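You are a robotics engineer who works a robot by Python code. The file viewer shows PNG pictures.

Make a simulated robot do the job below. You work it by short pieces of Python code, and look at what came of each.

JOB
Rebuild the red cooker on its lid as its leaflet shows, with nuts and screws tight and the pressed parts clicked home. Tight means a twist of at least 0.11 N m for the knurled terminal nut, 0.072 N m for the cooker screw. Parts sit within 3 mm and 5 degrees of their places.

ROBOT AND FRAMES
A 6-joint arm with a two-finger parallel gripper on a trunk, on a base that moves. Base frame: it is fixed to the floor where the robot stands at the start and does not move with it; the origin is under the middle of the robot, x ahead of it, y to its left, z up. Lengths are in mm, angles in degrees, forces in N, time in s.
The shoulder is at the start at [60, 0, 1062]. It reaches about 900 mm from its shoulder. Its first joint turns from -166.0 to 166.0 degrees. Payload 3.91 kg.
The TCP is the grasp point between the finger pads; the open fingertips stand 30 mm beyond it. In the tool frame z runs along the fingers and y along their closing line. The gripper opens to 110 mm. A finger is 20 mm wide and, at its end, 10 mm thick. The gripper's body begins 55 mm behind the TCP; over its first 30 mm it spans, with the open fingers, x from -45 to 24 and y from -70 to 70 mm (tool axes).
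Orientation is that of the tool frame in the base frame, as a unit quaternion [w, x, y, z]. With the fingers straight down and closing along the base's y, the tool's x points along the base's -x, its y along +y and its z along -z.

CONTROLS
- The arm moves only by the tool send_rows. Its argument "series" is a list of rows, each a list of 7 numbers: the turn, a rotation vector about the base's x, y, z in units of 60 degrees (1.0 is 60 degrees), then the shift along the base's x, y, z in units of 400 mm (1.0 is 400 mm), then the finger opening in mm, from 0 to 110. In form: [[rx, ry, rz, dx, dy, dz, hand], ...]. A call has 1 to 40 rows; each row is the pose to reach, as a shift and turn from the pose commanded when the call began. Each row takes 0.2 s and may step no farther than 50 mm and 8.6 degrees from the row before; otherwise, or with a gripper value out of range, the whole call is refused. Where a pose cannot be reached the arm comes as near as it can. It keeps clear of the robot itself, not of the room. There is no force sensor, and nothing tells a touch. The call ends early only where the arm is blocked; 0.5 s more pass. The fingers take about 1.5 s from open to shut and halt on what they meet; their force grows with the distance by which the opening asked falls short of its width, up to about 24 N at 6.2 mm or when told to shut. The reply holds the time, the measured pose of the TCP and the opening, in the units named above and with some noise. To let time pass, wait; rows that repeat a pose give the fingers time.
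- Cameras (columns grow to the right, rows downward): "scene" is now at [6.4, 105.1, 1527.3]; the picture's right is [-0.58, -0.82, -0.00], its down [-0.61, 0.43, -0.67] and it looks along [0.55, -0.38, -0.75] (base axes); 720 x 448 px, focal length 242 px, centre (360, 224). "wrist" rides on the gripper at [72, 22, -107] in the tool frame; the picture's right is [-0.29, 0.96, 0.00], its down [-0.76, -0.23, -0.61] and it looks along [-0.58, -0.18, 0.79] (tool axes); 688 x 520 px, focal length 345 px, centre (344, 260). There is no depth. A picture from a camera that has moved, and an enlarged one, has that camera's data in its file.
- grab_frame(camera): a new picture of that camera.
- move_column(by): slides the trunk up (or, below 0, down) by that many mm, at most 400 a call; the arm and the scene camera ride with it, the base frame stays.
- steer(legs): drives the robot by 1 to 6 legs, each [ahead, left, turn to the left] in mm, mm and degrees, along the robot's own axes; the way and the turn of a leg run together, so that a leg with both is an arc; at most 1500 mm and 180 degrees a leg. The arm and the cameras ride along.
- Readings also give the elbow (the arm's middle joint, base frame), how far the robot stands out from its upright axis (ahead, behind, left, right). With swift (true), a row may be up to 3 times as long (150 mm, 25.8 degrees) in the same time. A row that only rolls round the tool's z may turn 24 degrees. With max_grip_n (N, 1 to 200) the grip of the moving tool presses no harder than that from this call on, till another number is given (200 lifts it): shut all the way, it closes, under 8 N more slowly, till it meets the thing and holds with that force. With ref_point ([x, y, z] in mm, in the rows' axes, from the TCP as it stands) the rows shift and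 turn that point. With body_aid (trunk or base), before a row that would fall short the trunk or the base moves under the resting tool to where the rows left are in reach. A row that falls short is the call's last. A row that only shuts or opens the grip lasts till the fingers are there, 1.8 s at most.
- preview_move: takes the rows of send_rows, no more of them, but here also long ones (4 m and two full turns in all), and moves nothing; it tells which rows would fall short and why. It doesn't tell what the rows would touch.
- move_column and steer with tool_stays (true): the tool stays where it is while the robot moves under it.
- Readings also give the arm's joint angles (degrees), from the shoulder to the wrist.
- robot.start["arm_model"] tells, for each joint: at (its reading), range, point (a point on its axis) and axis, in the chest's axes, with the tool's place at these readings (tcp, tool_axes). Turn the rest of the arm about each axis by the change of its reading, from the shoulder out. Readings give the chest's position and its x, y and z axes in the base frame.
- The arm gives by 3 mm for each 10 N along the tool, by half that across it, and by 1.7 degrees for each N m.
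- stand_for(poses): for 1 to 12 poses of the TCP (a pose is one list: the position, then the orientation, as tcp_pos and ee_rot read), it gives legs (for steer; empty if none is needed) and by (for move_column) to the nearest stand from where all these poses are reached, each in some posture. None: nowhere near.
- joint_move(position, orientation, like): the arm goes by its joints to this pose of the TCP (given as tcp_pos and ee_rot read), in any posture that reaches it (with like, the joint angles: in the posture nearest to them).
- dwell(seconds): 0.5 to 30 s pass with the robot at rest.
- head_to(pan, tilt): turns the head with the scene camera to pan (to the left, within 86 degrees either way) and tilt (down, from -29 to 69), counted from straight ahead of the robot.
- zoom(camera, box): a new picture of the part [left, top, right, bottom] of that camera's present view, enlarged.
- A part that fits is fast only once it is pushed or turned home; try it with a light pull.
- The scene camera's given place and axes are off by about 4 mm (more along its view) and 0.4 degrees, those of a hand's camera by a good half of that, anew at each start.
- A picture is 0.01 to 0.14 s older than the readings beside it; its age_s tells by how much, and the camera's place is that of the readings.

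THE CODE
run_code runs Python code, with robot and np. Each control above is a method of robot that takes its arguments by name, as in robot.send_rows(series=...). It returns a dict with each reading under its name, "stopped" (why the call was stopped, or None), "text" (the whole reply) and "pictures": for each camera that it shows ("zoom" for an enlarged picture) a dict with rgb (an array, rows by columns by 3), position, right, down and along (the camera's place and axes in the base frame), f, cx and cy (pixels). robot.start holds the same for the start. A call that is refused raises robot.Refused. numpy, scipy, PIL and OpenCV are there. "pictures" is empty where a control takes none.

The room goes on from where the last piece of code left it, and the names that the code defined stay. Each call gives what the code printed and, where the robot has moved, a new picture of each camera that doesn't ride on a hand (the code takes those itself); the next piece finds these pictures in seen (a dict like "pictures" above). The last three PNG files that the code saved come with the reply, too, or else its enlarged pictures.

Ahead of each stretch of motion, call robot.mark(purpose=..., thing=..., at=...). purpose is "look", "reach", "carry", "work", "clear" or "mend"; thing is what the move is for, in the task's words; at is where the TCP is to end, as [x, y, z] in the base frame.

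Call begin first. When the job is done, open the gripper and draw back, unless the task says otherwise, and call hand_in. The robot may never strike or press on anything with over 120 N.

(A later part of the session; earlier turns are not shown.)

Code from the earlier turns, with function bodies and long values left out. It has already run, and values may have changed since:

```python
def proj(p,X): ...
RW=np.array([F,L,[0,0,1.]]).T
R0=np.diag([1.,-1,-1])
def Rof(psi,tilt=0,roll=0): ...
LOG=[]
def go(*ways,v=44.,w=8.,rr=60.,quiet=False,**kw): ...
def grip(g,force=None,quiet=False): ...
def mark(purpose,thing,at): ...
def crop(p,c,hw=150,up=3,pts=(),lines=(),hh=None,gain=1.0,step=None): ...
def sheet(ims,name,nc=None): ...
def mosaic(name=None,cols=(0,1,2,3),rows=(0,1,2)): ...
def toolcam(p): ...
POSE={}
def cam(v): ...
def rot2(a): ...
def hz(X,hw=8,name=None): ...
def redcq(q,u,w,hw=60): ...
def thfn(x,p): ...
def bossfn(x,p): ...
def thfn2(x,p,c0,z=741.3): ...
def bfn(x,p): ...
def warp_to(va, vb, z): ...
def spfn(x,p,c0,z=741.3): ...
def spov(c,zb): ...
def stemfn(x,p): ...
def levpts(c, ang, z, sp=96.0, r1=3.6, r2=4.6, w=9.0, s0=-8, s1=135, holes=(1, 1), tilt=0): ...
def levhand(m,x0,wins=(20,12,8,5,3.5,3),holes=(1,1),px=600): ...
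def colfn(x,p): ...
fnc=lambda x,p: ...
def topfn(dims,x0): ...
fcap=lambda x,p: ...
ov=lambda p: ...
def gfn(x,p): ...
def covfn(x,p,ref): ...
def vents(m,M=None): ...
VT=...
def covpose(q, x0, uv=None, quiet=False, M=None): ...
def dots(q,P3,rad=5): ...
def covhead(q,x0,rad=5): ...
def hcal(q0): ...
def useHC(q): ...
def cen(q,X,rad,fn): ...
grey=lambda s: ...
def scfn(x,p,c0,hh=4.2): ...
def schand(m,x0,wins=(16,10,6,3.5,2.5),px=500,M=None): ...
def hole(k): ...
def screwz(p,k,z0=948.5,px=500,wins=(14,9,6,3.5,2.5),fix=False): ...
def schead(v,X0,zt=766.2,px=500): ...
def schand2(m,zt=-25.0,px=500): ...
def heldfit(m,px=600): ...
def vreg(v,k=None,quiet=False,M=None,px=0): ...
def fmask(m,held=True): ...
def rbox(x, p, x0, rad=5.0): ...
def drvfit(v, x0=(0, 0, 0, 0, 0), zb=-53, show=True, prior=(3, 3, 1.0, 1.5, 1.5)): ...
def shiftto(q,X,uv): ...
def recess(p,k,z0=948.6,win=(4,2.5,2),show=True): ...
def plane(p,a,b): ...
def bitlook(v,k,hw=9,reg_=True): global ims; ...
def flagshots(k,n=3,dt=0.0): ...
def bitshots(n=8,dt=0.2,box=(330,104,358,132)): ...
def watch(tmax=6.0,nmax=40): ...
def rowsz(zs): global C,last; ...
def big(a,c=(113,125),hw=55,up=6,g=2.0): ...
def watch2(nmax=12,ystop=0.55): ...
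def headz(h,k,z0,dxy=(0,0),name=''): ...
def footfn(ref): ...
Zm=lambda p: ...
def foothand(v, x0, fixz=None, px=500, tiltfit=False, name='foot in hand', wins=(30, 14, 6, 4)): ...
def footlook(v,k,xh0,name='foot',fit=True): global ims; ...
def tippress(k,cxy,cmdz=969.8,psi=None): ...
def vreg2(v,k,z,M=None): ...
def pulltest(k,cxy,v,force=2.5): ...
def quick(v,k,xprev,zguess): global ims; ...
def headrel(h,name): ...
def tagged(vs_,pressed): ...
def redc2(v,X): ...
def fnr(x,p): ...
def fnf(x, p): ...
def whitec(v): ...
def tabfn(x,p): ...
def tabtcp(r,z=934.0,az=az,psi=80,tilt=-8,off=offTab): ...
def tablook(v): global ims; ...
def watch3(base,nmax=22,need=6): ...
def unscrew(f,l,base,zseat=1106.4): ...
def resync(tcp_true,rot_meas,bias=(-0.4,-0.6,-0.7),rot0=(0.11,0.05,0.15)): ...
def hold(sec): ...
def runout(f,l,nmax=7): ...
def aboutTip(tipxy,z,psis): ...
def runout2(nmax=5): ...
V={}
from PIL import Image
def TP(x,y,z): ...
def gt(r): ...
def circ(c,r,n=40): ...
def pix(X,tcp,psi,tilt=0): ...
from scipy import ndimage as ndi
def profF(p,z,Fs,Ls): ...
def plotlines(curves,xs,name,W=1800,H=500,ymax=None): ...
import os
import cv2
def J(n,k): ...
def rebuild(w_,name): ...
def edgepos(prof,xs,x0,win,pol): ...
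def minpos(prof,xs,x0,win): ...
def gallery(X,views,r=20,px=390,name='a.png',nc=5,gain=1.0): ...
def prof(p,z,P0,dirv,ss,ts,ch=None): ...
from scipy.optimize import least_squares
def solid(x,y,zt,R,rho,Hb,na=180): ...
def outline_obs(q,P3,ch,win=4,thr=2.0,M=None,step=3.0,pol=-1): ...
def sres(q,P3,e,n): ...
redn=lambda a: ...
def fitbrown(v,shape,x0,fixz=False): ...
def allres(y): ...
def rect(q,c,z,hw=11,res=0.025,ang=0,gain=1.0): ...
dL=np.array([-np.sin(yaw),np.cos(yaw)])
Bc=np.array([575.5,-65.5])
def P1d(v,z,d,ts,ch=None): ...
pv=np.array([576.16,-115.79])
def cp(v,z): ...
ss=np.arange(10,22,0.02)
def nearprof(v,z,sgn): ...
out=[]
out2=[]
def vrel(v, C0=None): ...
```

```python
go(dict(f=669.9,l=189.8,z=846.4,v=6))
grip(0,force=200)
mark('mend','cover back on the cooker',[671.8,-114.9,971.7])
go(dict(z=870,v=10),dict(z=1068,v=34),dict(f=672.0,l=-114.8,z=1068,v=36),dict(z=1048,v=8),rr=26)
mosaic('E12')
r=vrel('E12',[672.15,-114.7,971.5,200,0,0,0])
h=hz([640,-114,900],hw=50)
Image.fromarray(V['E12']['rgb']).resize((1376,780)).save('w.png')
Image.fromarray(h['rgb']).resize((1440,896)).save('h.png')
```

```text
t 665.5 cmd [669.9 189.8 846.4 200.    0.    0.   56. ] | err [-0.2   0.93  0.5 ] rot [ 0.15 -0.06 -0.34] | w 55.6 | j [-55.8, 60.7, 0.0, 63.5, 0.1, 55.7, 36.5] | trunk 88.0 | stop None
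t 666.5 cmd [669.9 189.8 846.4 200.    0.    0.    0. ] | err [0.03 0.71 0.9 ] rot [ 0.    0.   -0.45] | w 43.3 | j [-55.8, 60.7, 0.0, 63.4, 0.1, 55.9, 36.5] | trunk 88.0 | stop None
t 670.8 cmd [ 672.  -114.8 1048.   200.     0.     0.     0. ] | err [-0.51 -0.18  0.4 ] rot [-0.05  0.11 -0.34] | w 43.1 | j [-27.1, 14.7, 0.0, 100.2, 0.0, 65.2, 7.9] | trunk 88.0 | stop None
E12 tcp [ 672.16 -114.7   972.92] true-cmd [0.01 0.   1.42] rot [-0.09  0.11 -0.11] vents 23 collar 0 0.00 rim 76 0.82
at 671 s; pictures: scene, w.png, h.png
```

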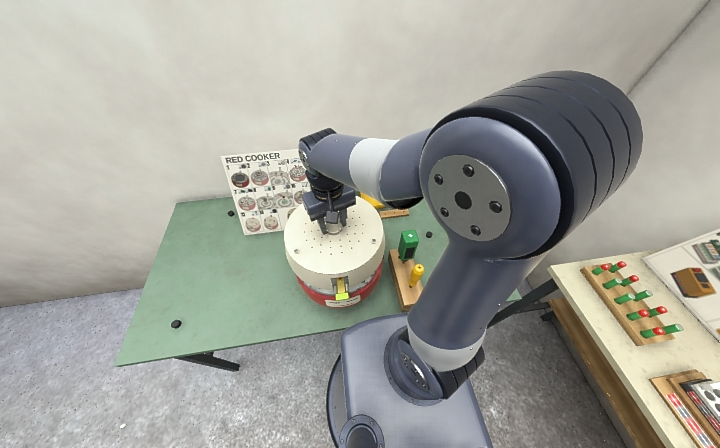

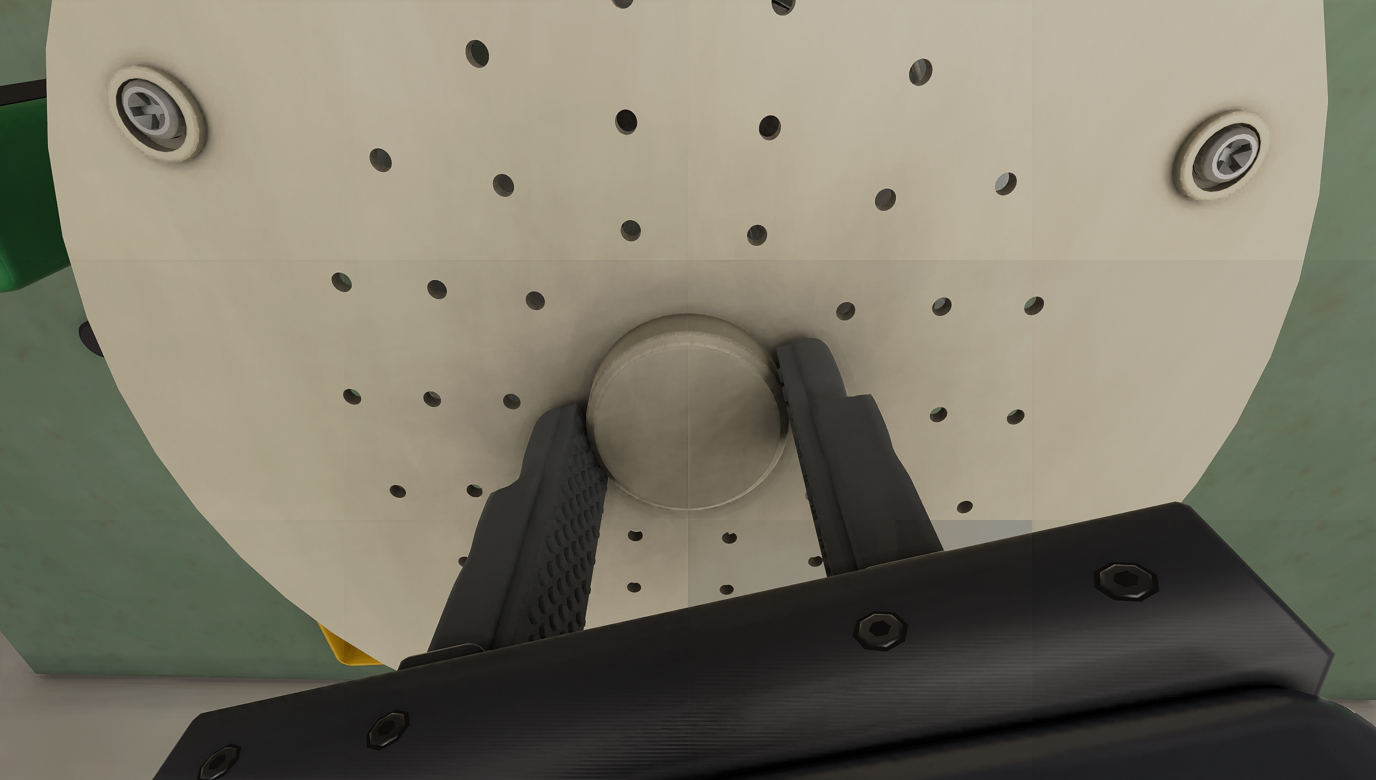

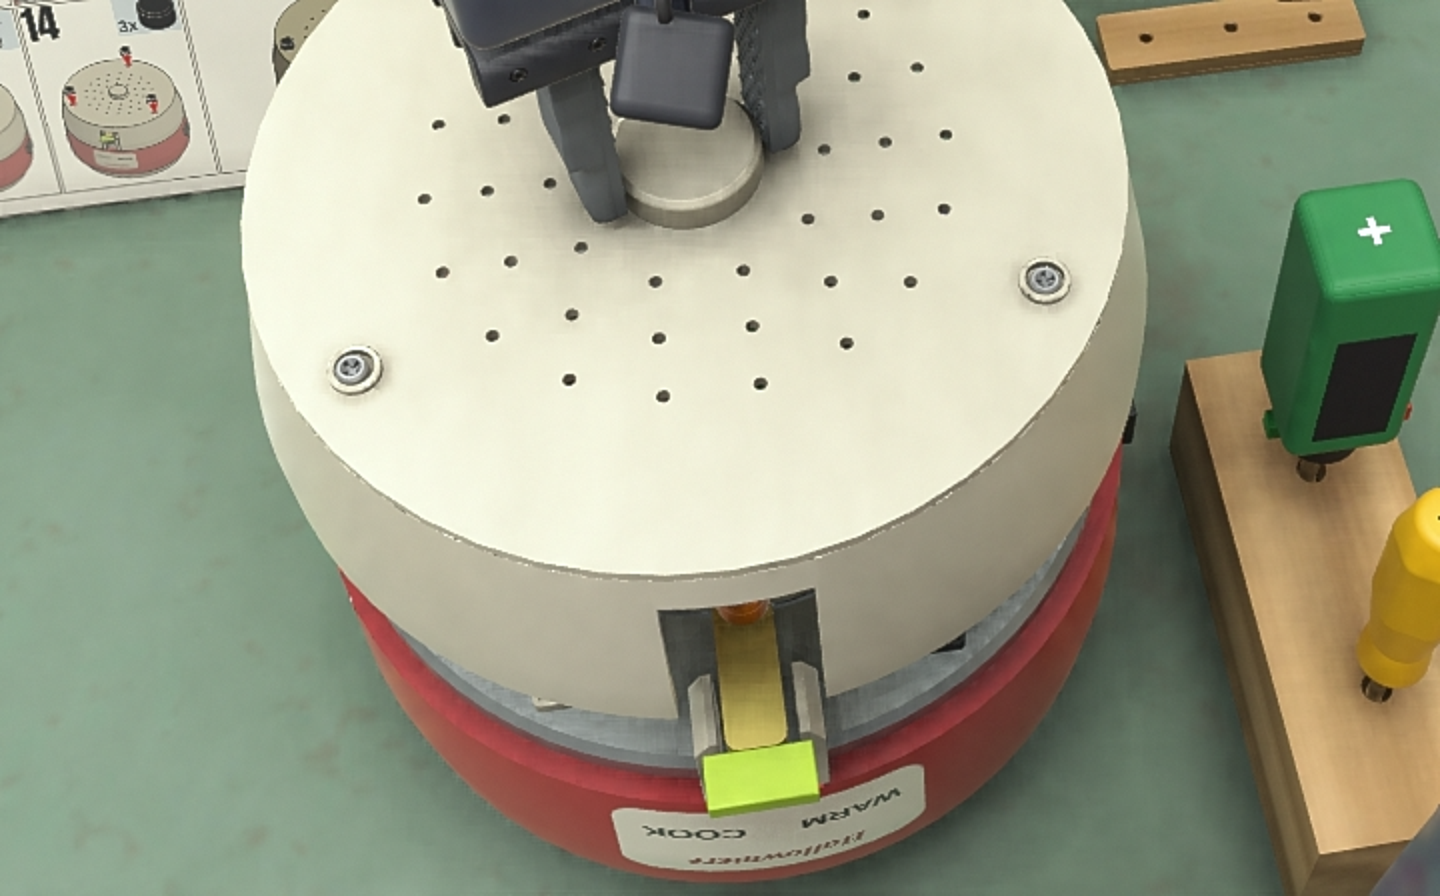

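```python
go(dict(f=672.3,l=-114.7,z=995,v=14),dict(z=985.5,v=4))
mosaic('E13')
r=vrel('E13',[672.15,-114.7,971.5,200,0,0,0])
h=hz([640,-114,900],hw=50)
Image.fromarray(V['E13']['rgb']).resize((1376,780)).save('w.png')
Image.fromarray(h['rgb']).resize((1440,896)).save('h.png')
```

```text
t 672.9 cmd [ 672.3 -114.7  985.5  200.     0.     0.     0. ] | err [-0.8 -2.3 -0.3] rot [ 0.    0.   -0.34] | w 43.1 | j [-27.0, 20.8, 0.0, 105.4, 0.0, 53.8, 7.7] | trunk 88.0 | stop None
E13 tcp [ 672.14 -114.71  972.96] true-cmd [-0.01 -0.01  1.46] rot [-0.06  0.06 -0.12] vents 25 collar 0 0.00 rim 75 1.01
at 673 s; pictures: scene, w.png, h.png
```

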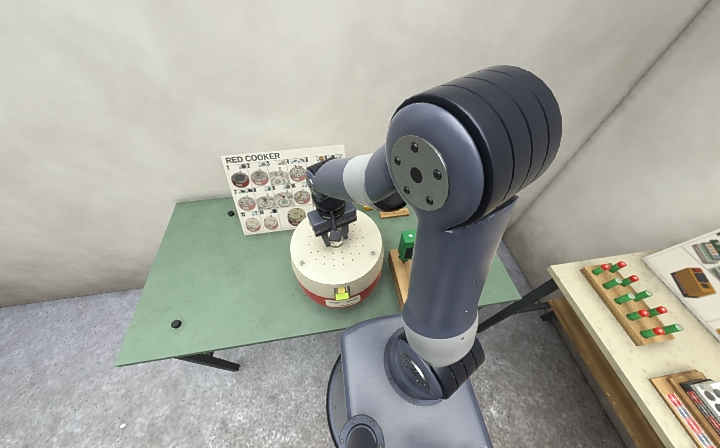

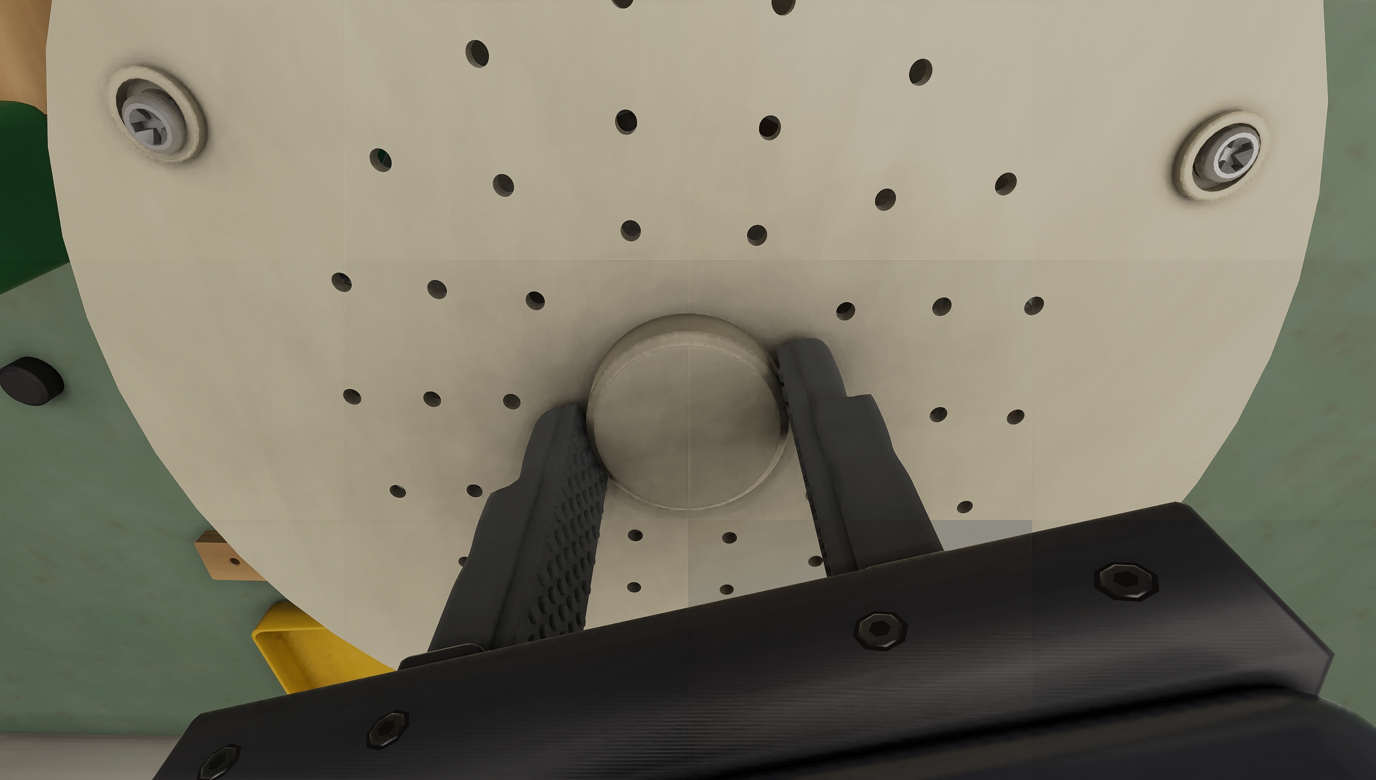

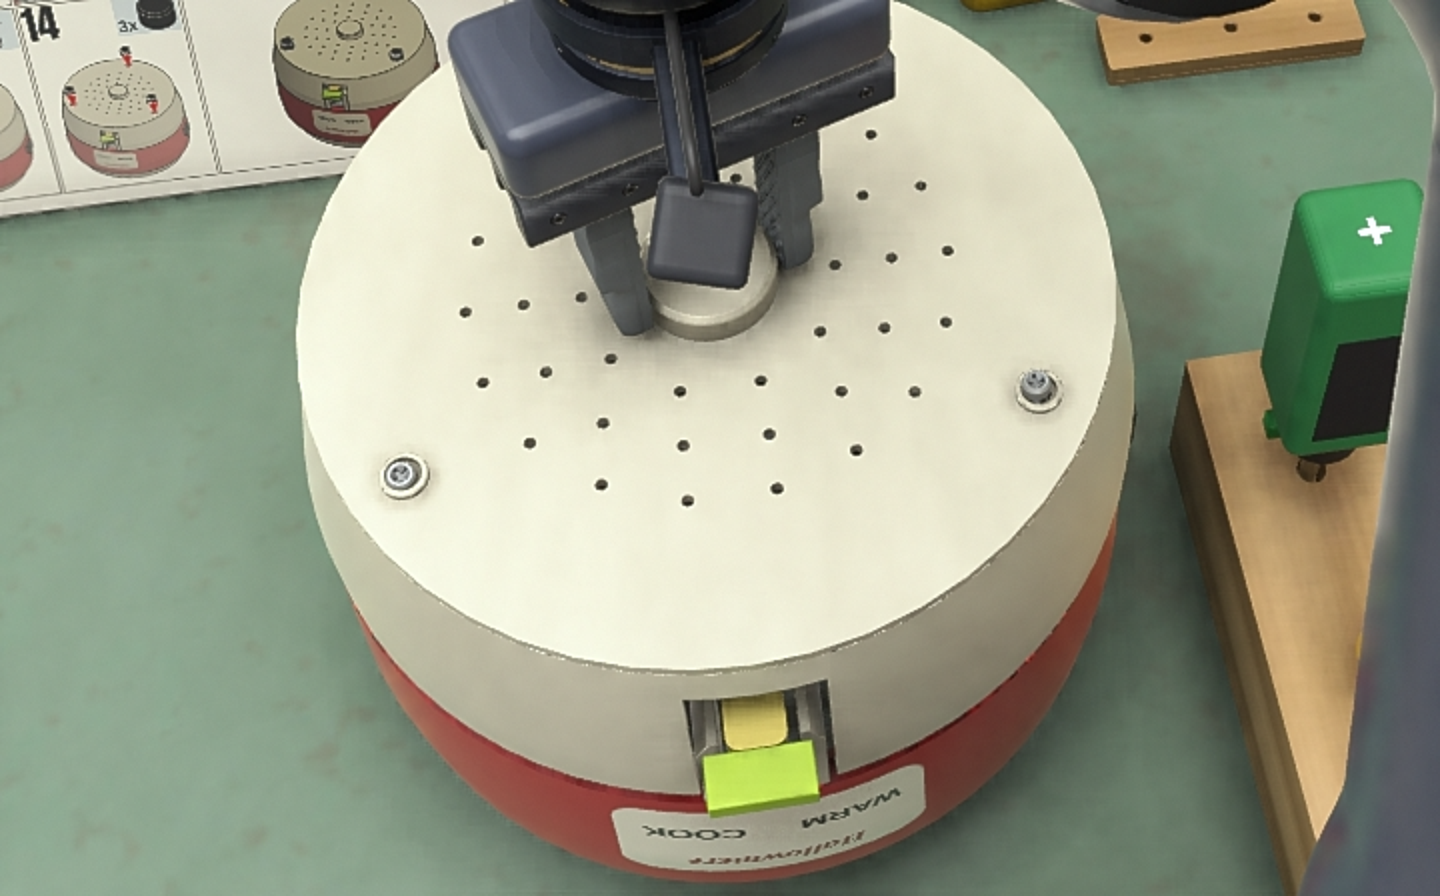

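```python
fs=os.listdir('pics'); zs=sorted([int(f.split('_')[0]) for f in fs if f.endswith('_zoom.png')])
hz_=[]
for n in zs[-1500:]:
    j=J(n,'zoom')
    if j['position'][2]>1400 and 700<j['f']<2500: hz_.append((n,round(j['f']),round(j['cx']),round(j['cy'])))
print(hz_[-25:])
x=covpose(h,[672.15,-114.7,953.2,0.88]); print(x)
```

```text
[(2499, 1462, 288, 34), (2501, 1461, 710, -24), (2503, 1461, 528, 288), (2505, 2163, 527, -393), (2522, 1040, 461, 91), (2524, 1461, 289, 33), (2526, 1462, 710, -25), (2530, 1040, 461, 92), (2547, 1040, 465, 132), (2715, 1461, 528, 288), (2717, 1461, 710, -26), (2787, 2173, 1098, 238), (2788, 1442, 61, 24), (2789, 2163, 629, 394), (2806, 1502, 64, 68), (2843, 1502, 281, 98), (3151, 1502, 65, 68), (3455, 2254, 432, 8), (4017, 2458, 103, -5), (4034, 2458, 103, -5), (4068, 2080, -28, -59), (4116, 1082, 465, 106), (4167, 1201, 475, 85), (4332, 1081, 461, 64), (4349, 1081, 461, 64)]
Traceback (most recent call last):
  File "code395", line 8, in <module>
    x=covpose(h,[672.15,-114.7,953.2,0.88]); print(x)
  File "code206", line 4, in covpose
    uv=vents(q,M) if uv is None else uv; x=np.array(x0,float)
       ~~~~~^^^^^
  File "code205", line 7, in vents
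    k=(g<0.62*bg)&((handmask(m) if M is None else M)==0)&(bg>70); lab,n=ndimage.label(k); out=[]
                    ~~~~~~~~^^^
KeyError: 'read'
at 673 s; pictures: none, as the robot has not moved
```

```python
def loadhead(n):
    j=J(n,'zoom'); p=dict(position=RW.T@np.array(j['position']),right=RW.T@np.array(j['right']),down=RW.T@np.array(j['down']),along=RW.T@np.array(j['along']),f=j['f'],cx=j['cx'],cy=j['cy'],rgb=np.array(Image.open('pics/%03d_zoom.png'%n).convert('RGB')))
    return p
hh=loadhead(4349)
dP=h['position']-hh['position']; Rr=np.c_[h['right'],h['down'],h['along']]@np.c_[hh['right'],hh['down'],hh['along']].T
def fixh(p):
    p=dict(p); p['position']=p['position']+dP
    for k in ('right','down','along'): p[k]=Rr@p[k]
    return p
HH={n:fixh(loadhead(n)) for n in (2522,2530,2547,4116,4332,4349)}
def shiftof(a,b,c,z,hw,res=0.25):
    A=rect(a,c,z,hw=hw,res=res).astype(np.float32).mean(2); B=rect(b,c,z,hw=hw+4,res=res).astype(np.float32).mean(2)
    r=cv2.matchTemplate(B,A,cv2.TM_CCOEFF_NORMED); i,j=np.unravel_index(r.argmax(),r.shape)
    def sub(m,z0,p): return 0.5*(m-p)/(m-2*z0+p)
    i2=i+sub(r[i-1,j],r[i,j],r[i+1,j]) if 0<i<r.shape[0]-1 else i; j2=j+sub(r[i,j-1],r[i,j],r[i,j+1]) if 0<j<r.shape[1]-1 else j
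    return np.array([i2*res-4,j2*res-4]),r.max()
def fitcov(q,z):
    uv=vents(q,Zm(q)); x=np.array([672.15,-114.7,0.88])
    for tol in (12,4,2):
        def P_(x): return proj(q,np.c_[VT@rot2(x[2]).T+x[:2],np.full(len(VT),z)])
        D=np.linalg.norm(P_(x)[:,None]-uv[None],axis=2); j=D.argmin(1); ok=D.min(1)<tol
        s=least_squares(lambda d:(P_(x+d)[ok]-uv[j[ok]]).ravel(),np.zeros(3),loss='cauchy'); x=x+s.x
    return x,ok.sum(),np.sqrt((s.fun**2).mean())
ims=[Image.fromarray(HH[n]['rgb']).resize((640,398)) for n in HH]; sheet(ims,'a.png',3)
for n,z in ((2522,940.7),(2530,940.7),(2547,940.7),(4116,952.6),(4332,1016.2),(4349,953.0)):
    q=HH[n]
    try:
        x,k,r=fitcov(q,z); s1=shiftof(HH[4349],q,(835,-400),750,25); s2=shiftof(HH[4349],q,(575,-330),813,14)
        print(n,np.round(x,2),k,'%.2f'%r,np.round(s1[0],2),'%.2f'%s1[1],np.round(s2[0],2),'%.2f'%s2[1],np.round(q['position'],1))
    except Exception as e: print(n,e)
```

```text
2522 matmul: Input operand 1 has a mismatch in its core dimension 0, with gufunc signature (n?,k),(k,m?)->(n?,m?) (size 2 is different from 3)
2530 matmul: Input operand 1 has a mismatch in its core dimension 0, with gufunc signature (n?,k),(k,m?)->(n?,m?) (size 2 is different from 3)
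2547 matmul: Input operand 1 has a mismatch in its core dimension 0, with gufunc signature (n?,k),(k,m?)->(n?,m?) (size 2 is different from 3)
4116 matmul: Input operand 1 has a mismatch in its core dimension 0, with gufunc signature (n?,k),(k,m?)->(n?,m?) (size 2 is different from 3)
4332 matmul: Input operand 1 has a mismatch in its core dimension 0, with gufunc signature (n?,k),(k,m?)->(n?,m?) (size 2 is different from 3)
4349 matmul: Input operand 1 has a mismatch in its core dimension 0, with gufunc signature (n?,k),(k,m?)->(n?,m?) (size 2 is different from 3)
at 673 s; pictures: a.png
```

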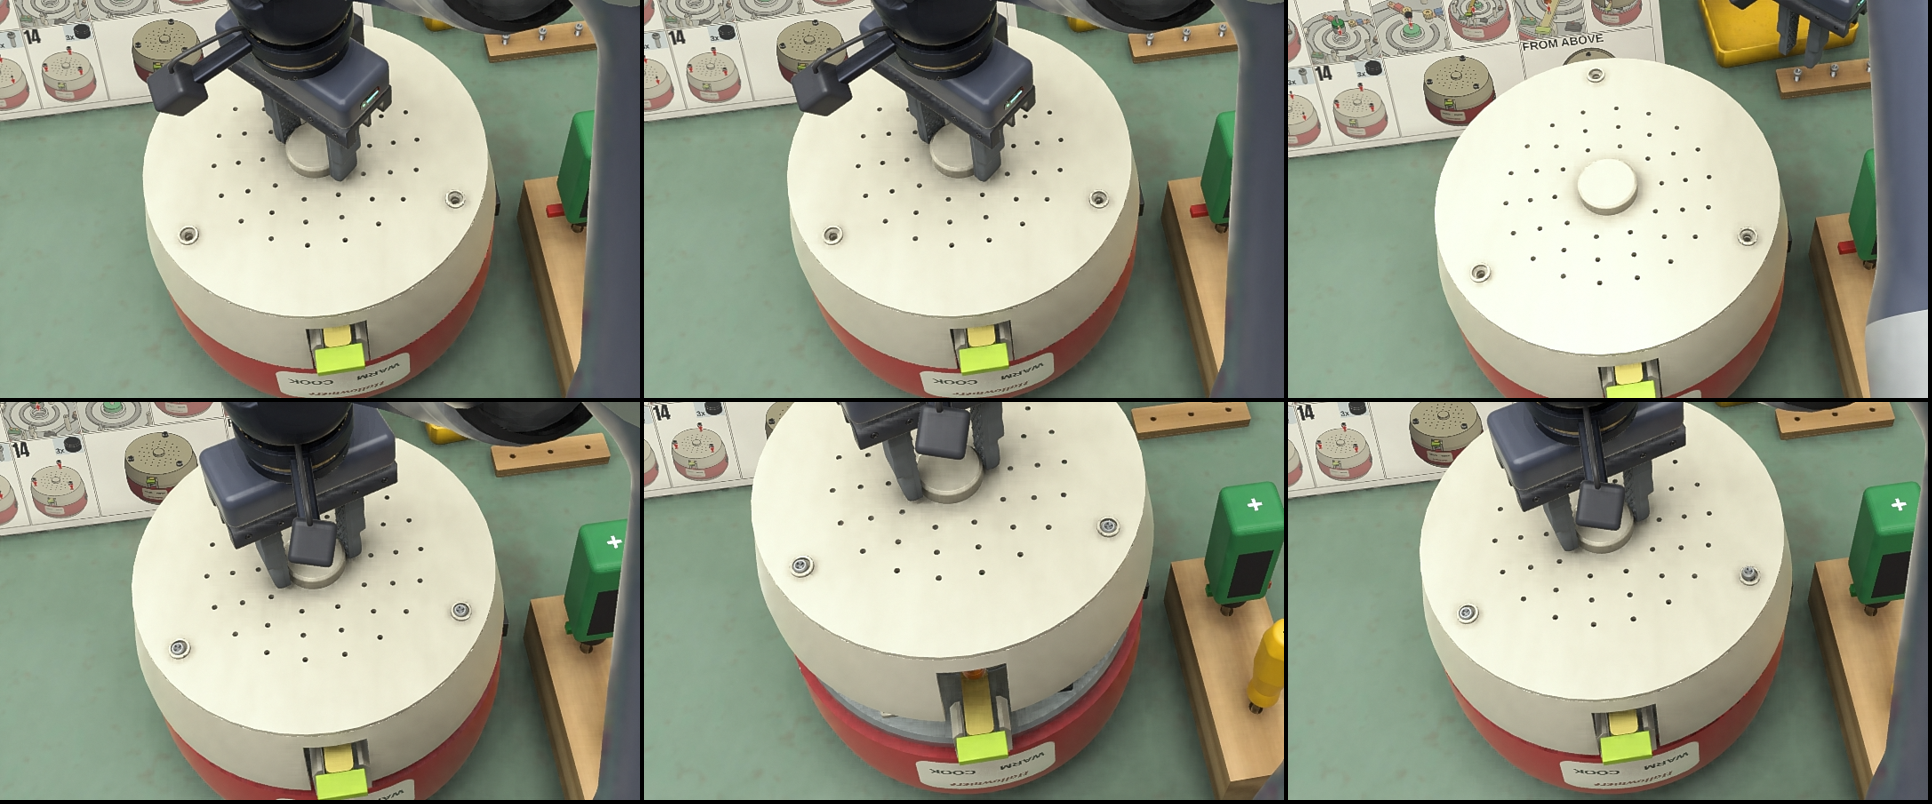

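```python
print(VT.shape, rot2(10))
def R2(a): a=np.radians(a); return np.array([[np.cos(a),-np.sin(a)],[np.sin(a),np.cos(a)]])
def fitcov(q,z):
    uv=vents(q,Zm(q)); x=np.array([672.15,-114.7,0.88])
    for tol in (12,4,2):
        def P_(x): return proj(q,np.c_[VT[:,:2]@R2(x[2]).T+x[:2],np.full(len(VT),z)])
        D=np.linalg.norm(P_(x)[:,None]-uv[None],axis=2); j=D.argmin(1); ok=D.min(1)<tol
        s=least_squares(lambda d:(P_(x+d)[ok]-uv[j[ok]]).ravel(),np.zeros(3),loss='cauchy'); x=x+s.x
    return x,ok.sum(),np.sqrt((s.fun**2).mean())
for n,z in ((2522,940.7),(2530,940.7),(2547,940.7),(4116,952.6),(4332,1016.2),(4349,953.0)):
    q=HH[n]
    try:
        x,k,r=fitcov(q,z); s1=shiftof(HH[4349],q,(524,-116),922,15); s2=shiftof(HH[4349],q,(900,50),775,25)
        print(n,np.round(x,2),k,'%.2f'%r,'key',np.round(s1[0],2),'%.2f'%s1[1],'leaflet',np.round(s2[0],2),'%.2f'%s2[1],np.round(q['position'],1))
    except Exception as e: print(n,e)
```

```text
(42, 3) [[ 0.98 -0.17]
 [ 0.17  0.98]]
code397:10: RuntimeWarning: Mean of empty slice.
  return x,ok.sum(),np.sqrt((s.fun**2).mean())
2522 [ 672.15 -114.7     0.88] 0 nan key [-0.08  0.48] 0.94 leaflet [0.33 0.22] 0.89 [ 305.  -134.8 1531. ]
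2530 [ 672.15 -114.7     0.88] 0 nan key [-0.02  0.36] 0.94 leaflet [0.15 0.11] 0.89 [ 303.5 -135.2 1531.3]
2547 [ 672.15 -114.7     0.88] 0 nan key [4.  0.5] 0.45 leaflet [0.05 0.02] 0.97 [ 306.3 -135.3 1530.9]
4116 [ 672.15 -114.7     0.88] 0 nan key [0.04 0.08] 0.61 leaflet [0.11 0.15] 0.94 [ 305.4 -134.5 1530.8]
4332 operands could not be broadcast together with shapes (42,1,2) (1,0) 
4349 operands could not be broadcast together with shapes (42,1,2) (1,0)
at 673 s; pictures: none, as the robot has not moved
```

```python
def spots(q):
    g=q['rgb'].astype(float).mean(2); bg=ndi.median_filter(g,15); d=np.clip(1-g/np.maximum(bg,1),0,1)*(bg>150)
    lab,n=ndi.label(d>0.3); out=[]
    for i,sl in enumerate(ndi.find_objects(lab)):
        m=lab[sl]==i+1
        if 8<=m.sum()<=70 and max(m.shape)<=10:
            s2=tuple(slice(max(s.start-2,0),s.stop+2) for s in sl); w=np.clip(d[s2]-0.08,0,0.5); yy,xx=np.mgrid[s2[0].start:s2[0].start+w.shape[0],s2[1].start:s2[1].start+w.shape[1]]
            out.append([(w*xx).sum()/w.sum()+0.5,(w*yy).sum()/w.sum()+0.5])
    return np.array(out)
def fitcov(q,z):
    uv=spots(q); x=np.array([672.15,-114.7,0.88])
    for tol in (12,4,2):
        def P_(x): return proj(q,np.c_[VT[:,:2]@R2(x[2]).T+x[:2],np.full(len(VT),z)])
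        D=np.linalg.norm(P_(x)[:,None]-uv[None],axis=2); j=D.argmin(1); ok=D.min(1)<tol
        s=least_squares(lambda d:(P_(x+d)[ok]-uv[j[ok]]).ravel(),np.zeros(3),loss='cauchy'); x=x+s.x
    return x,ok.sum(),np.sqrt((s.fun**2).mean())
for n,z in ((2522,940.7),(2530,940.7),(2547,940.7),(4116,952.6),(4332,1016.2),(4349,953.0)):
    q=HH[n]; x,k,r=fitcov(q,z); print(n,np.round(x,2),k,'%.2f'%r)
```

```text
2522 [ 673.44 -114.91    0.83] 31 0.19
2530 [ 673.44 -114.98    0.84] 31 0.18
2547 [ 673.   -115.39    0.79] 42 0.10
4116 [ 672.94 -114.7     0.66] 29 0.16
4332 [ 670.72 -116.12    0.7 ] 29 0.11
4349 [ 670.77 -117.17    0.68] 29 0.16
at 673 s; pictures: none, as the robot has not moved
```

```python
go(dict(f=673.2,l=-113.9,z=989,psi=200.1,v=2.5))
mosaic('E14')
h=hz([640,-114,900],hw=50)
zc=last['tcp_pos'][2]-32.26
x,k,r=fitcov(h,zc); print(zc,np.round(x,2),np.round(x-[673.2,-115.3,0.81],2),shiftof(HH[4349],h,(900,50),775,25))
def scr(v):
    p=toolcam(V[v]); return [crop(p,c,hw=130,up=1,step=100).resize((390,390)) for c in ((315,230),(2440,310))]
ims=scr('E12')+scr('E13')+scr('E14'); sheet(ims,'a.png',2)
```

```text
t 674.0 cmd [ 673.2 -113.9  989.   200.1    0.     0.     0. ] | err [-0.42 -0.09  0.2 ] rot [-0.2   0.16 -0.1 ] | w 43.1 | j [-27.2, 20.8, 0.0, 104.5, 0.0, 54.9, 7.5] | trunk 88.0 | stop None
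956.94 [ 672.85 -114.27    1.23] [-0.35  1.03  0.42] (array([0.47, 0.35]), np.float32(0.85684496))
at 674 s; pictures: scene, a.png
```

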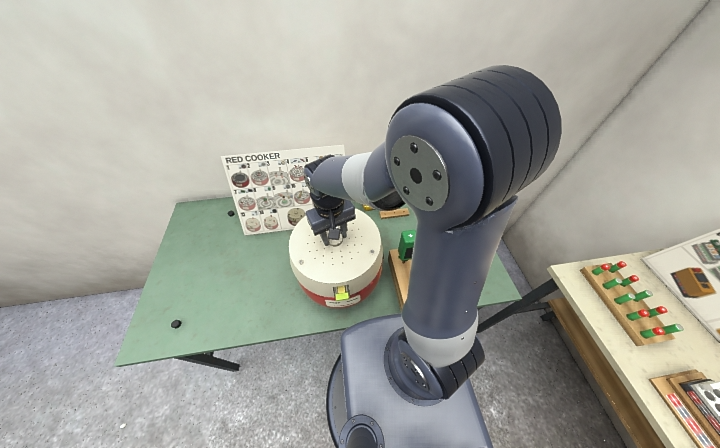

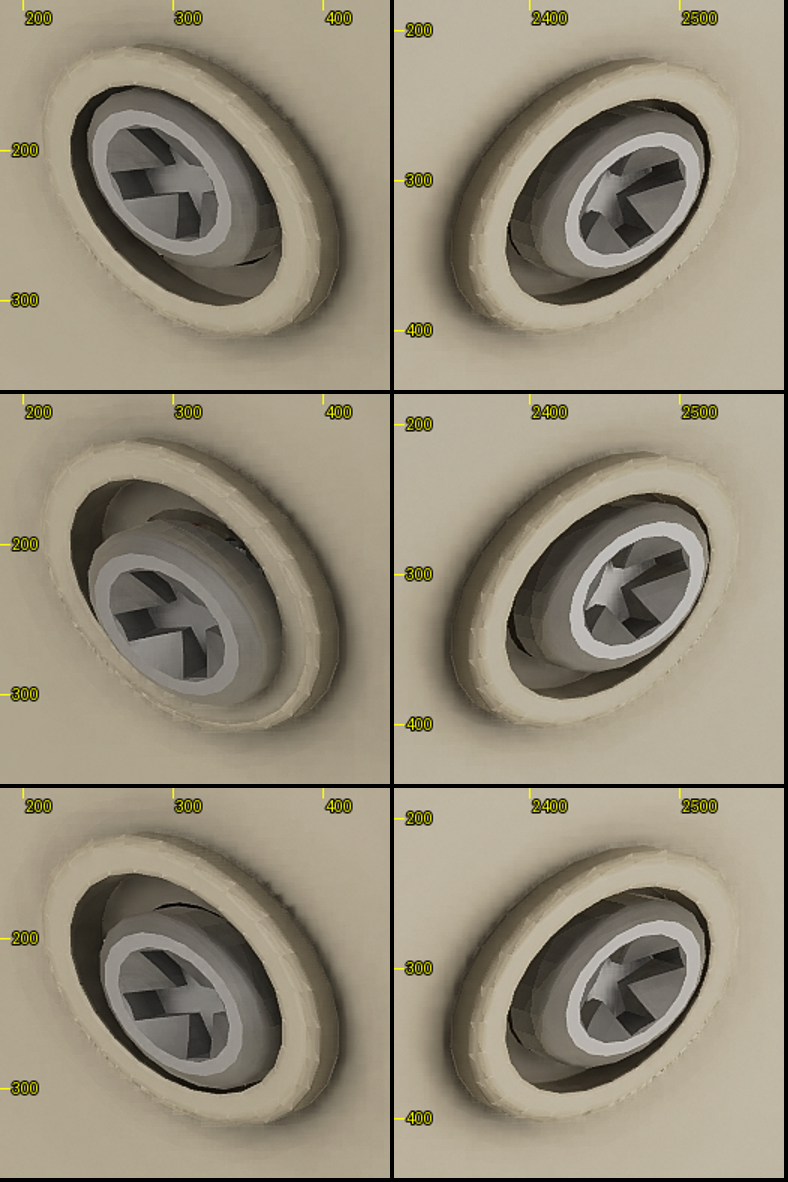

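```python
go(dict(f=673.3,l=-114.6,z=983.5,psi=199.85,v=2.0))
mosaic('E15')
h=hz([640,-114,900],hw=50)
zc=last['tcp_pos'][2]-32.26
x,k,r=fitcov(h,zc); s_=shiftof(HH[4349],h,(900,50),775,25); print(zc,np.round(x,2),np.round(x-[673.2,-115.3,0.81]-np.r_[s_[0],0],2),s_)
ims=scr('E14')+scr('E15'); sheet(ims,'a.png',2)
```

```text
t 675.2 cmd [ 673.3  -114.6   983.5   199.85    0.      0.      0.  ] | err [-0.56  0.25  0.9 ] rot [-0.2   0.16 -0.42] | w 43.1 | j [-27.2, 21.2, 0.0, 104.9, 0.0, 54.1, 8.0] | trunk 88.0 | stop None
952.14 [ 672.63 -114.76    0.72] [-0.65  0.52 -0.09] (array([0.07, 0.02]), np.float32(0.955243))
at 675 s; pictures: scene, a.png
```

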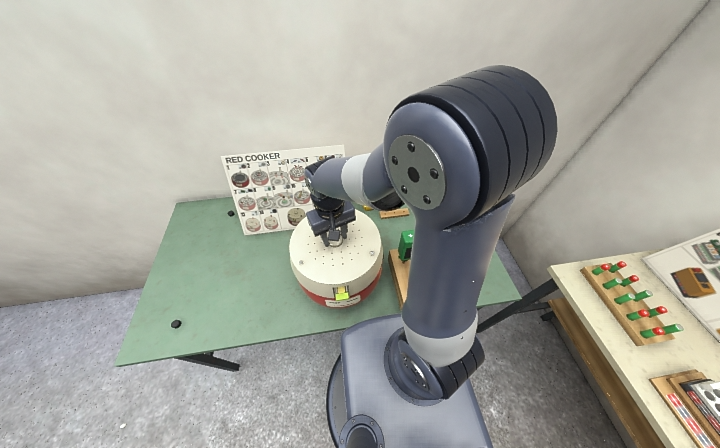

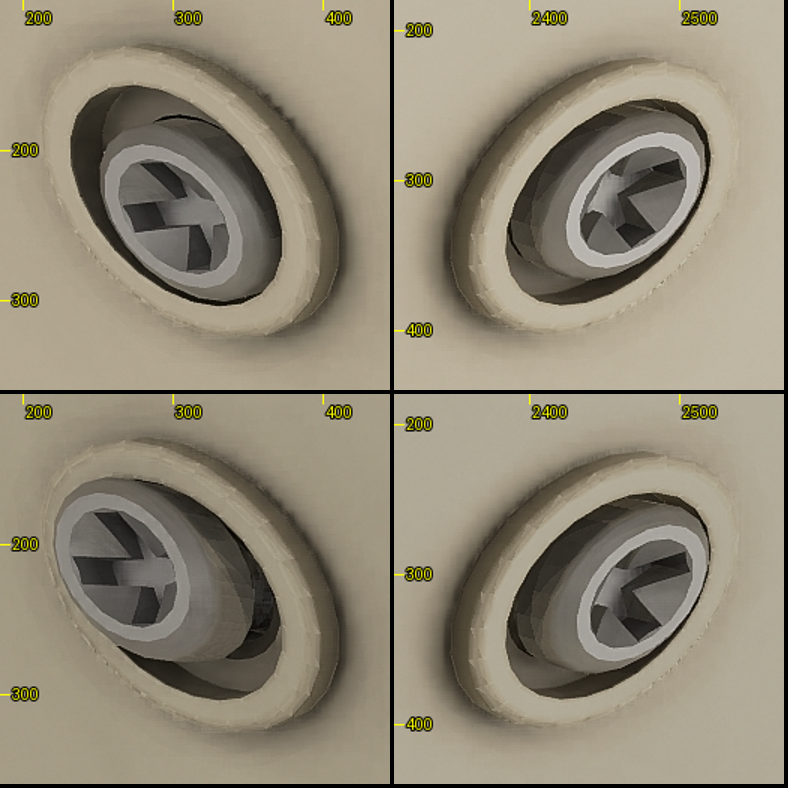

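```python
ims=[]
im=Image.fromarray(rect(cam('E4'),(618.68,-210.32),936.37,hw=8,res=0.027,gain=1.2)); ims.append(im)
im=Image.fromarray(rect(cam('E1'),(615.76,-20.06),936.37,hw=8,res=0.027,gain=1.2)); ims.append(im)
ims.append(crop(V['old_pU4'],(1372,760),hw=100,up=3,step=50,gain=1.5))
ims.append(crop(V['old_pX3'],(1372,760),hw=100,up=3,step=50,gain=1.5))
ims.append(crop(V['old_pU'],(1372,720),hw=100,up=3,step=50,gain=1.5))
ims.append(crop(V['old_pp'],(1372,790),hw=100,up=3,step=50,gain=1.5))
sheet(ims,'a.png',3)
for i in range(212,236):
    l=LOG[i]; print(i,np.round(l[0][[0,1,2,3,4,6]],1),np.round(l[1],1),l[3],l[5])
```

```text
212 [ 671.6 -114.1  971.5  135.     0.    54. ] [ 672.2 -114.   972. ] 54.4 395.8
213 [ 903.3 -320.2  822.   135.     0.    20. ] [ 902.5 -319.8  819.9] 20.2 399.0
214 [ 901.3 -320.6  791.3  135.     0.    17. ] [ 901.7 -319.4  790.6] 17.4 400.0
215 [ 902.3 -321.6  792.1  135.     0.    13. ] [ 902.5 -320.3  791.5] 13.2 401.0
216 [ 902.3 -321.6  792.1  135.     0.     0. ] [ 902.5 -319.8  791.7] 8.0 401.5
217 [ 782.5 -113.3 1002.   135.     0.     0. ] [ 783.2 -113.8 1002.2] 7.9 404.5
218 [ 782.9 -113.7  990.5  135.     0.     0. ] [ 784.7 -112.9  989.1] 7.9 405.6
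219 [ 782.3 -113.9  983.5  135.     0.     0. ] [ 782.7 -114.5  982.5] 7.9 407.0
220 [ 782.6 -113.3  978.   135.     0.     0. ] [ 784.8 -113.5  979.4] 7.9 408.0
221 [ 782.3 -113.3  975.5  135.     0.     0. ] [ 784.2 -113.9  974.1] 8.0 408.9
222 [ 782.3 -113.3  992.   135.     0.    20. ] [ 783.4 -112.8  991.7] 19.8 410.3
223 [ 902.3 -361.5  820.   135.     0.    20. ] [ 905.6 -363.6  819. ] 19.8 413.8
224 [ 900.9 -360.5  791.8  135.     0.    17. ] [ 903.9 -360.4  790.3] 17.1 414.9
225 [ 900.9 -360.5  791.8  135.     0.     0. ] [ 903.6 -360.   790.4] 8.0 415.5
226 [616.  -20.7 996.  135.    0.    0. ] [616.8 -20.7 995.9] 7.9 420.2
227 [615.6 -19.9 984.  135.    0.    0. ] [616.3 -19.  983.9] 7.9 421.7
228 [615.3 -20.1 975.8 135.    0.    0. ] [616.3 -21.4 974.6] 7.9 423.2
229 [615.3 -20.1 976.1 135.    0.   17. ] [616.4 -21.5 975. ] 16.9 423.7
230 [ 902.2 -401.   820.   135.     0.    20. ] [ 901.2 -401.4  819.1] 20.1 428.3
231 [ 903.  -400.5  791.8  135.     0.    17. ] [ 903.8 -400.4  790.2] 17.1 429.4
232 [ 903.  -400.5  791.8  135.     0.     0. ] [ 903.9 -400.2  790.4] 8.0 430.0
233 [ 618.9 -210.8  996.   135.     0.     0. ] [ 619.2 -212.1  997.4] 7.9 434.3
234 [ 619.2 -209.6  984.   135.     0.     0. ] [ 619.1 -209.8  984.4] 7.9 435.6
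235 [ 618.5 -209.8  975.6  135.     0.     0. ] [ 618.7 -210.3  977.2] 7.9 436.9
at 675 s; pictures: a.png
```

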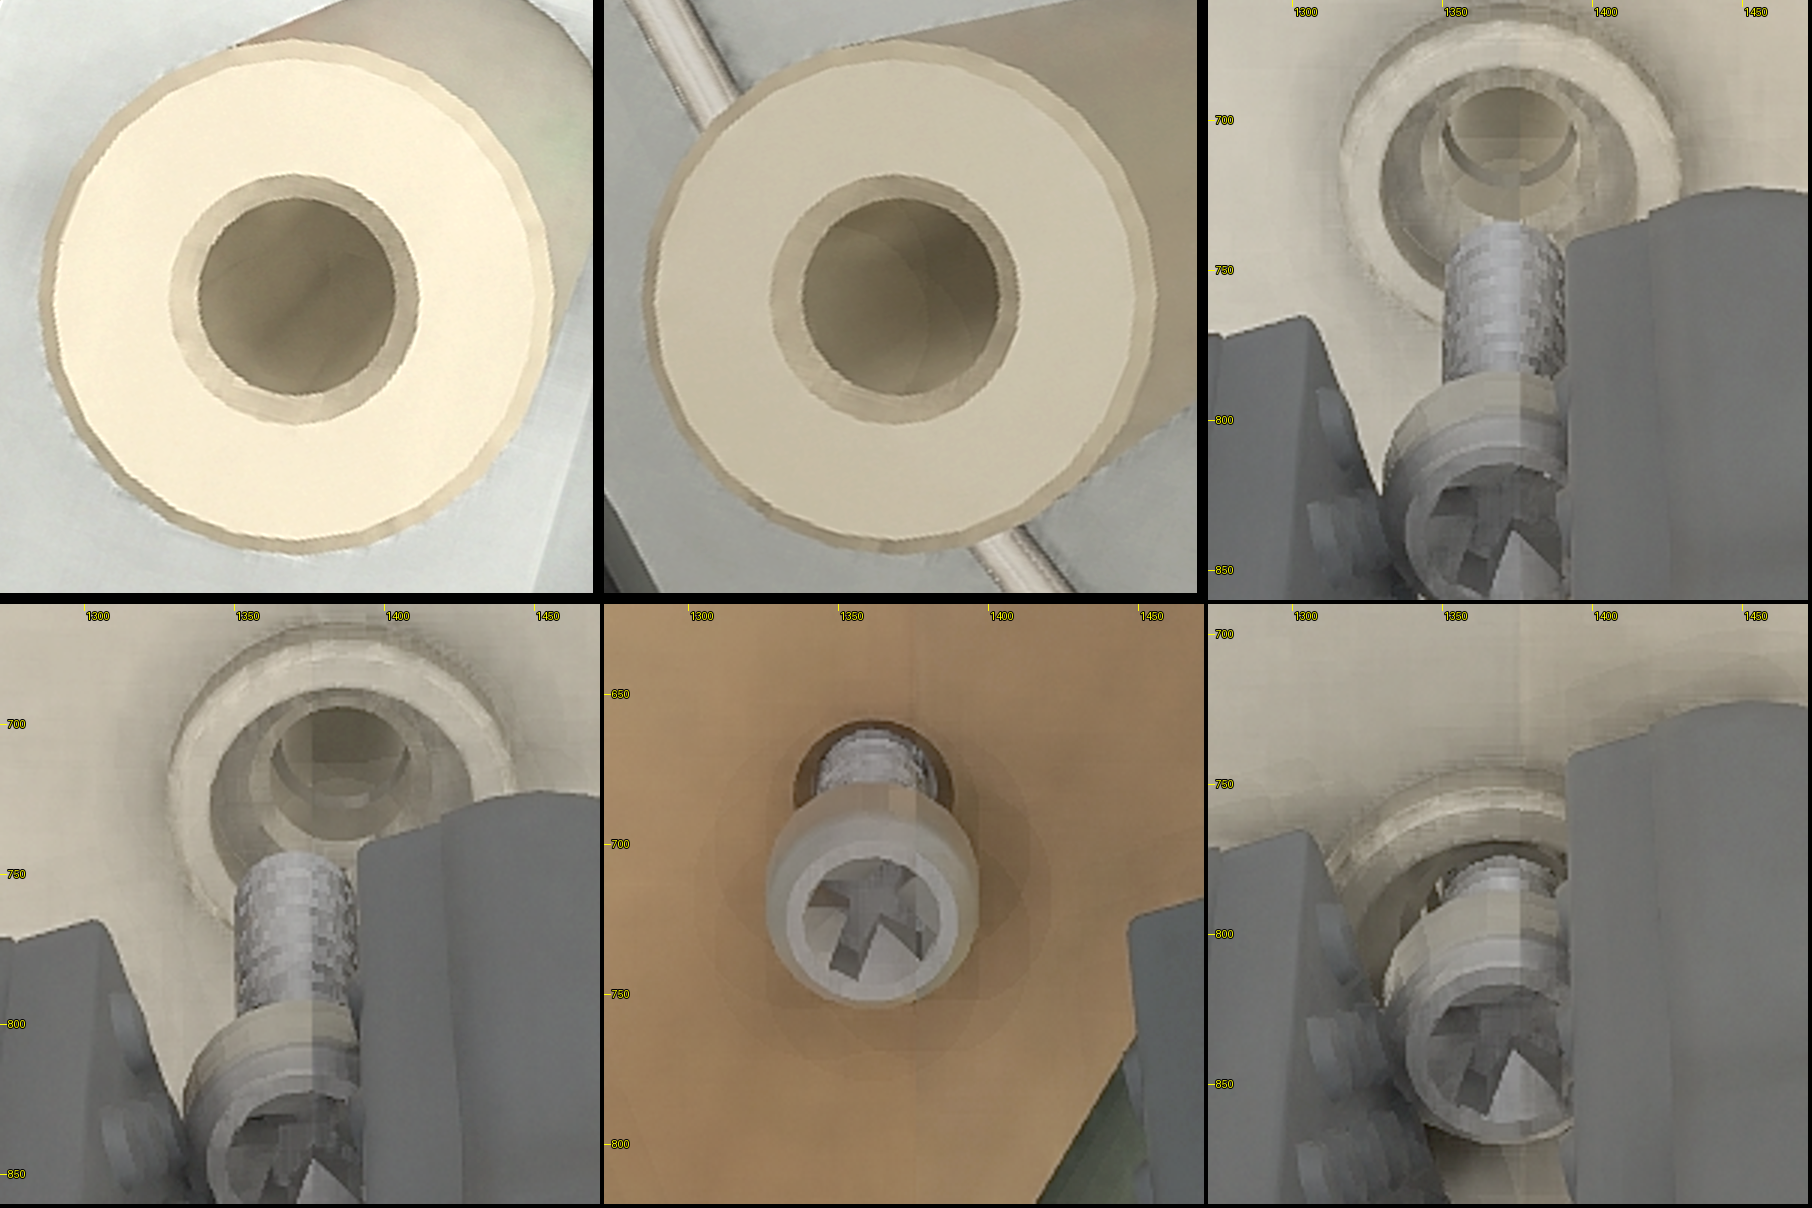

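```python
go(dict(l=-115.0,z=977.8,v=1.5))
mosaic('E16')
h=hz([640,-114,900],hw=50)
zc=last['tcp_pos'][2]-32.26
x,k,r=fitcov(h,zc); s_=shiftof(HH[4349],h,(900,50),775,25); print(zc,np.round(x,2),np.round(x-[673.2,-115.3,0.81]-np.r_[s_[0],0],2),s_)
r=vrel('E16',[672.15,-114.7,971.5,200,0,0,0])
ims=scr('E15')+scr('E16'); sheet(ims,'a.png',2)
```

```text
t 676.8 cmd [ 673.3  -115.    977.8   199.85    0.      0.      0.  ] | err [-0.05 -1.89  1.3 ] rot [-0.08  0.47 -0.3 ] | w 43.1 | j [-26.9, 22.1, 0.0, 105.0, 0.1, 53.1, 7.6] | trunk 88.0 | stop None
946.84 [ 673.6  -115.99    0.68] [ 0.41 -0.67 -0.13] (array([-0.01, -0.02]), np.float32(0.9855146))
E16 tcp [ 672.13 -114.71  972.97] true-cmd [-0.02 -0.01  1.47] rot [-0.06  0.05 -0.12] vents 25 collar 0 0.00 rim 75 0.97
at 677 s; pictures: scene, a.png
```

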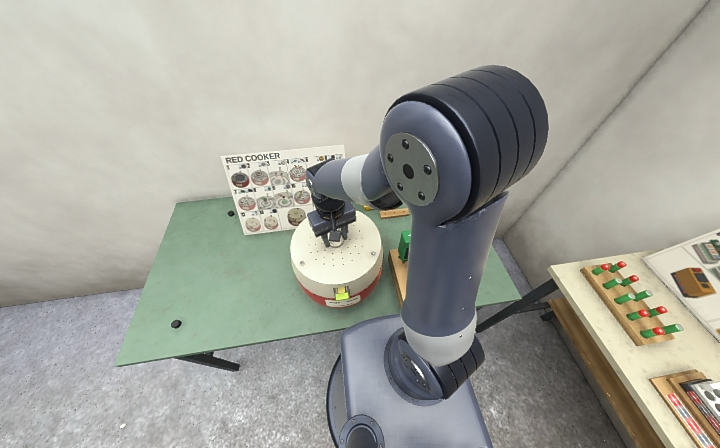

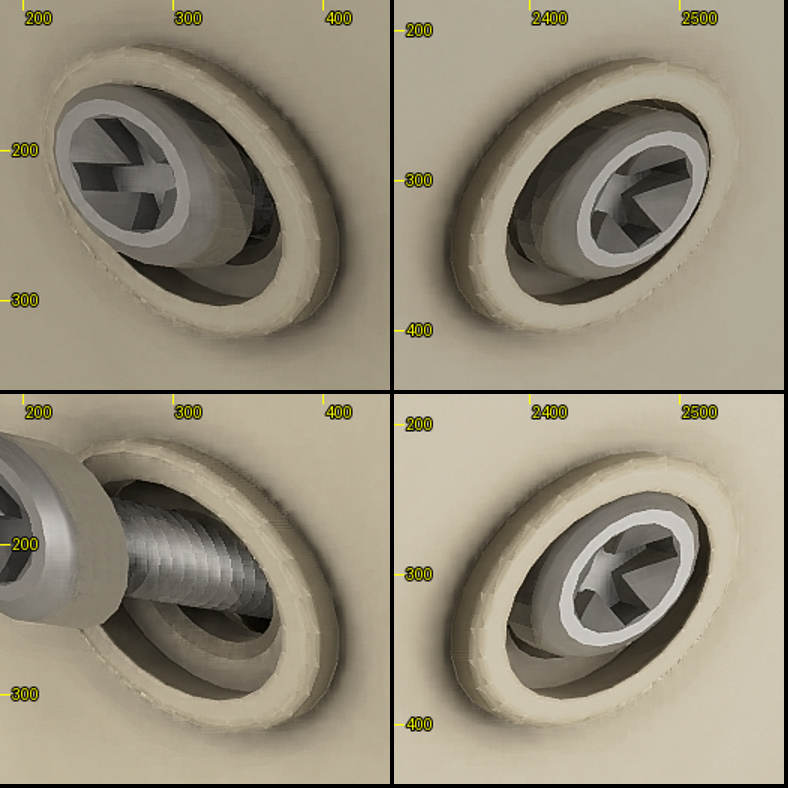

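```python
hzz=hz([618.7,-210.7,952],hw=5)
q=dict(V['E16']); t=np.array([672.13+0.41,-114.71-0.67,972.97+6.1]); R=Rof(199.88-0.13,0)
pt_=toolcam(V['E16']); Rw=R@R0.T
q.update(position=t+Rw@pt_['position'],right=Rw@pt_['right'],down=Rw@pt_['down'],along=Rw@pt_['along'])
ims=[crop(q,(250,210),hw=190,up=2,step=50,pts=[[618.69+0.41,-210.67-0.67,946.8]]),crop(hzz,[618.7,-210.7,952],hw=190,up=2,step=50,pts=[[618.69+1.45,-210.67-1.2,946.8]])]
sheet(ims,'a.png')
```

```text
at 677 s; pictures: a.png
```

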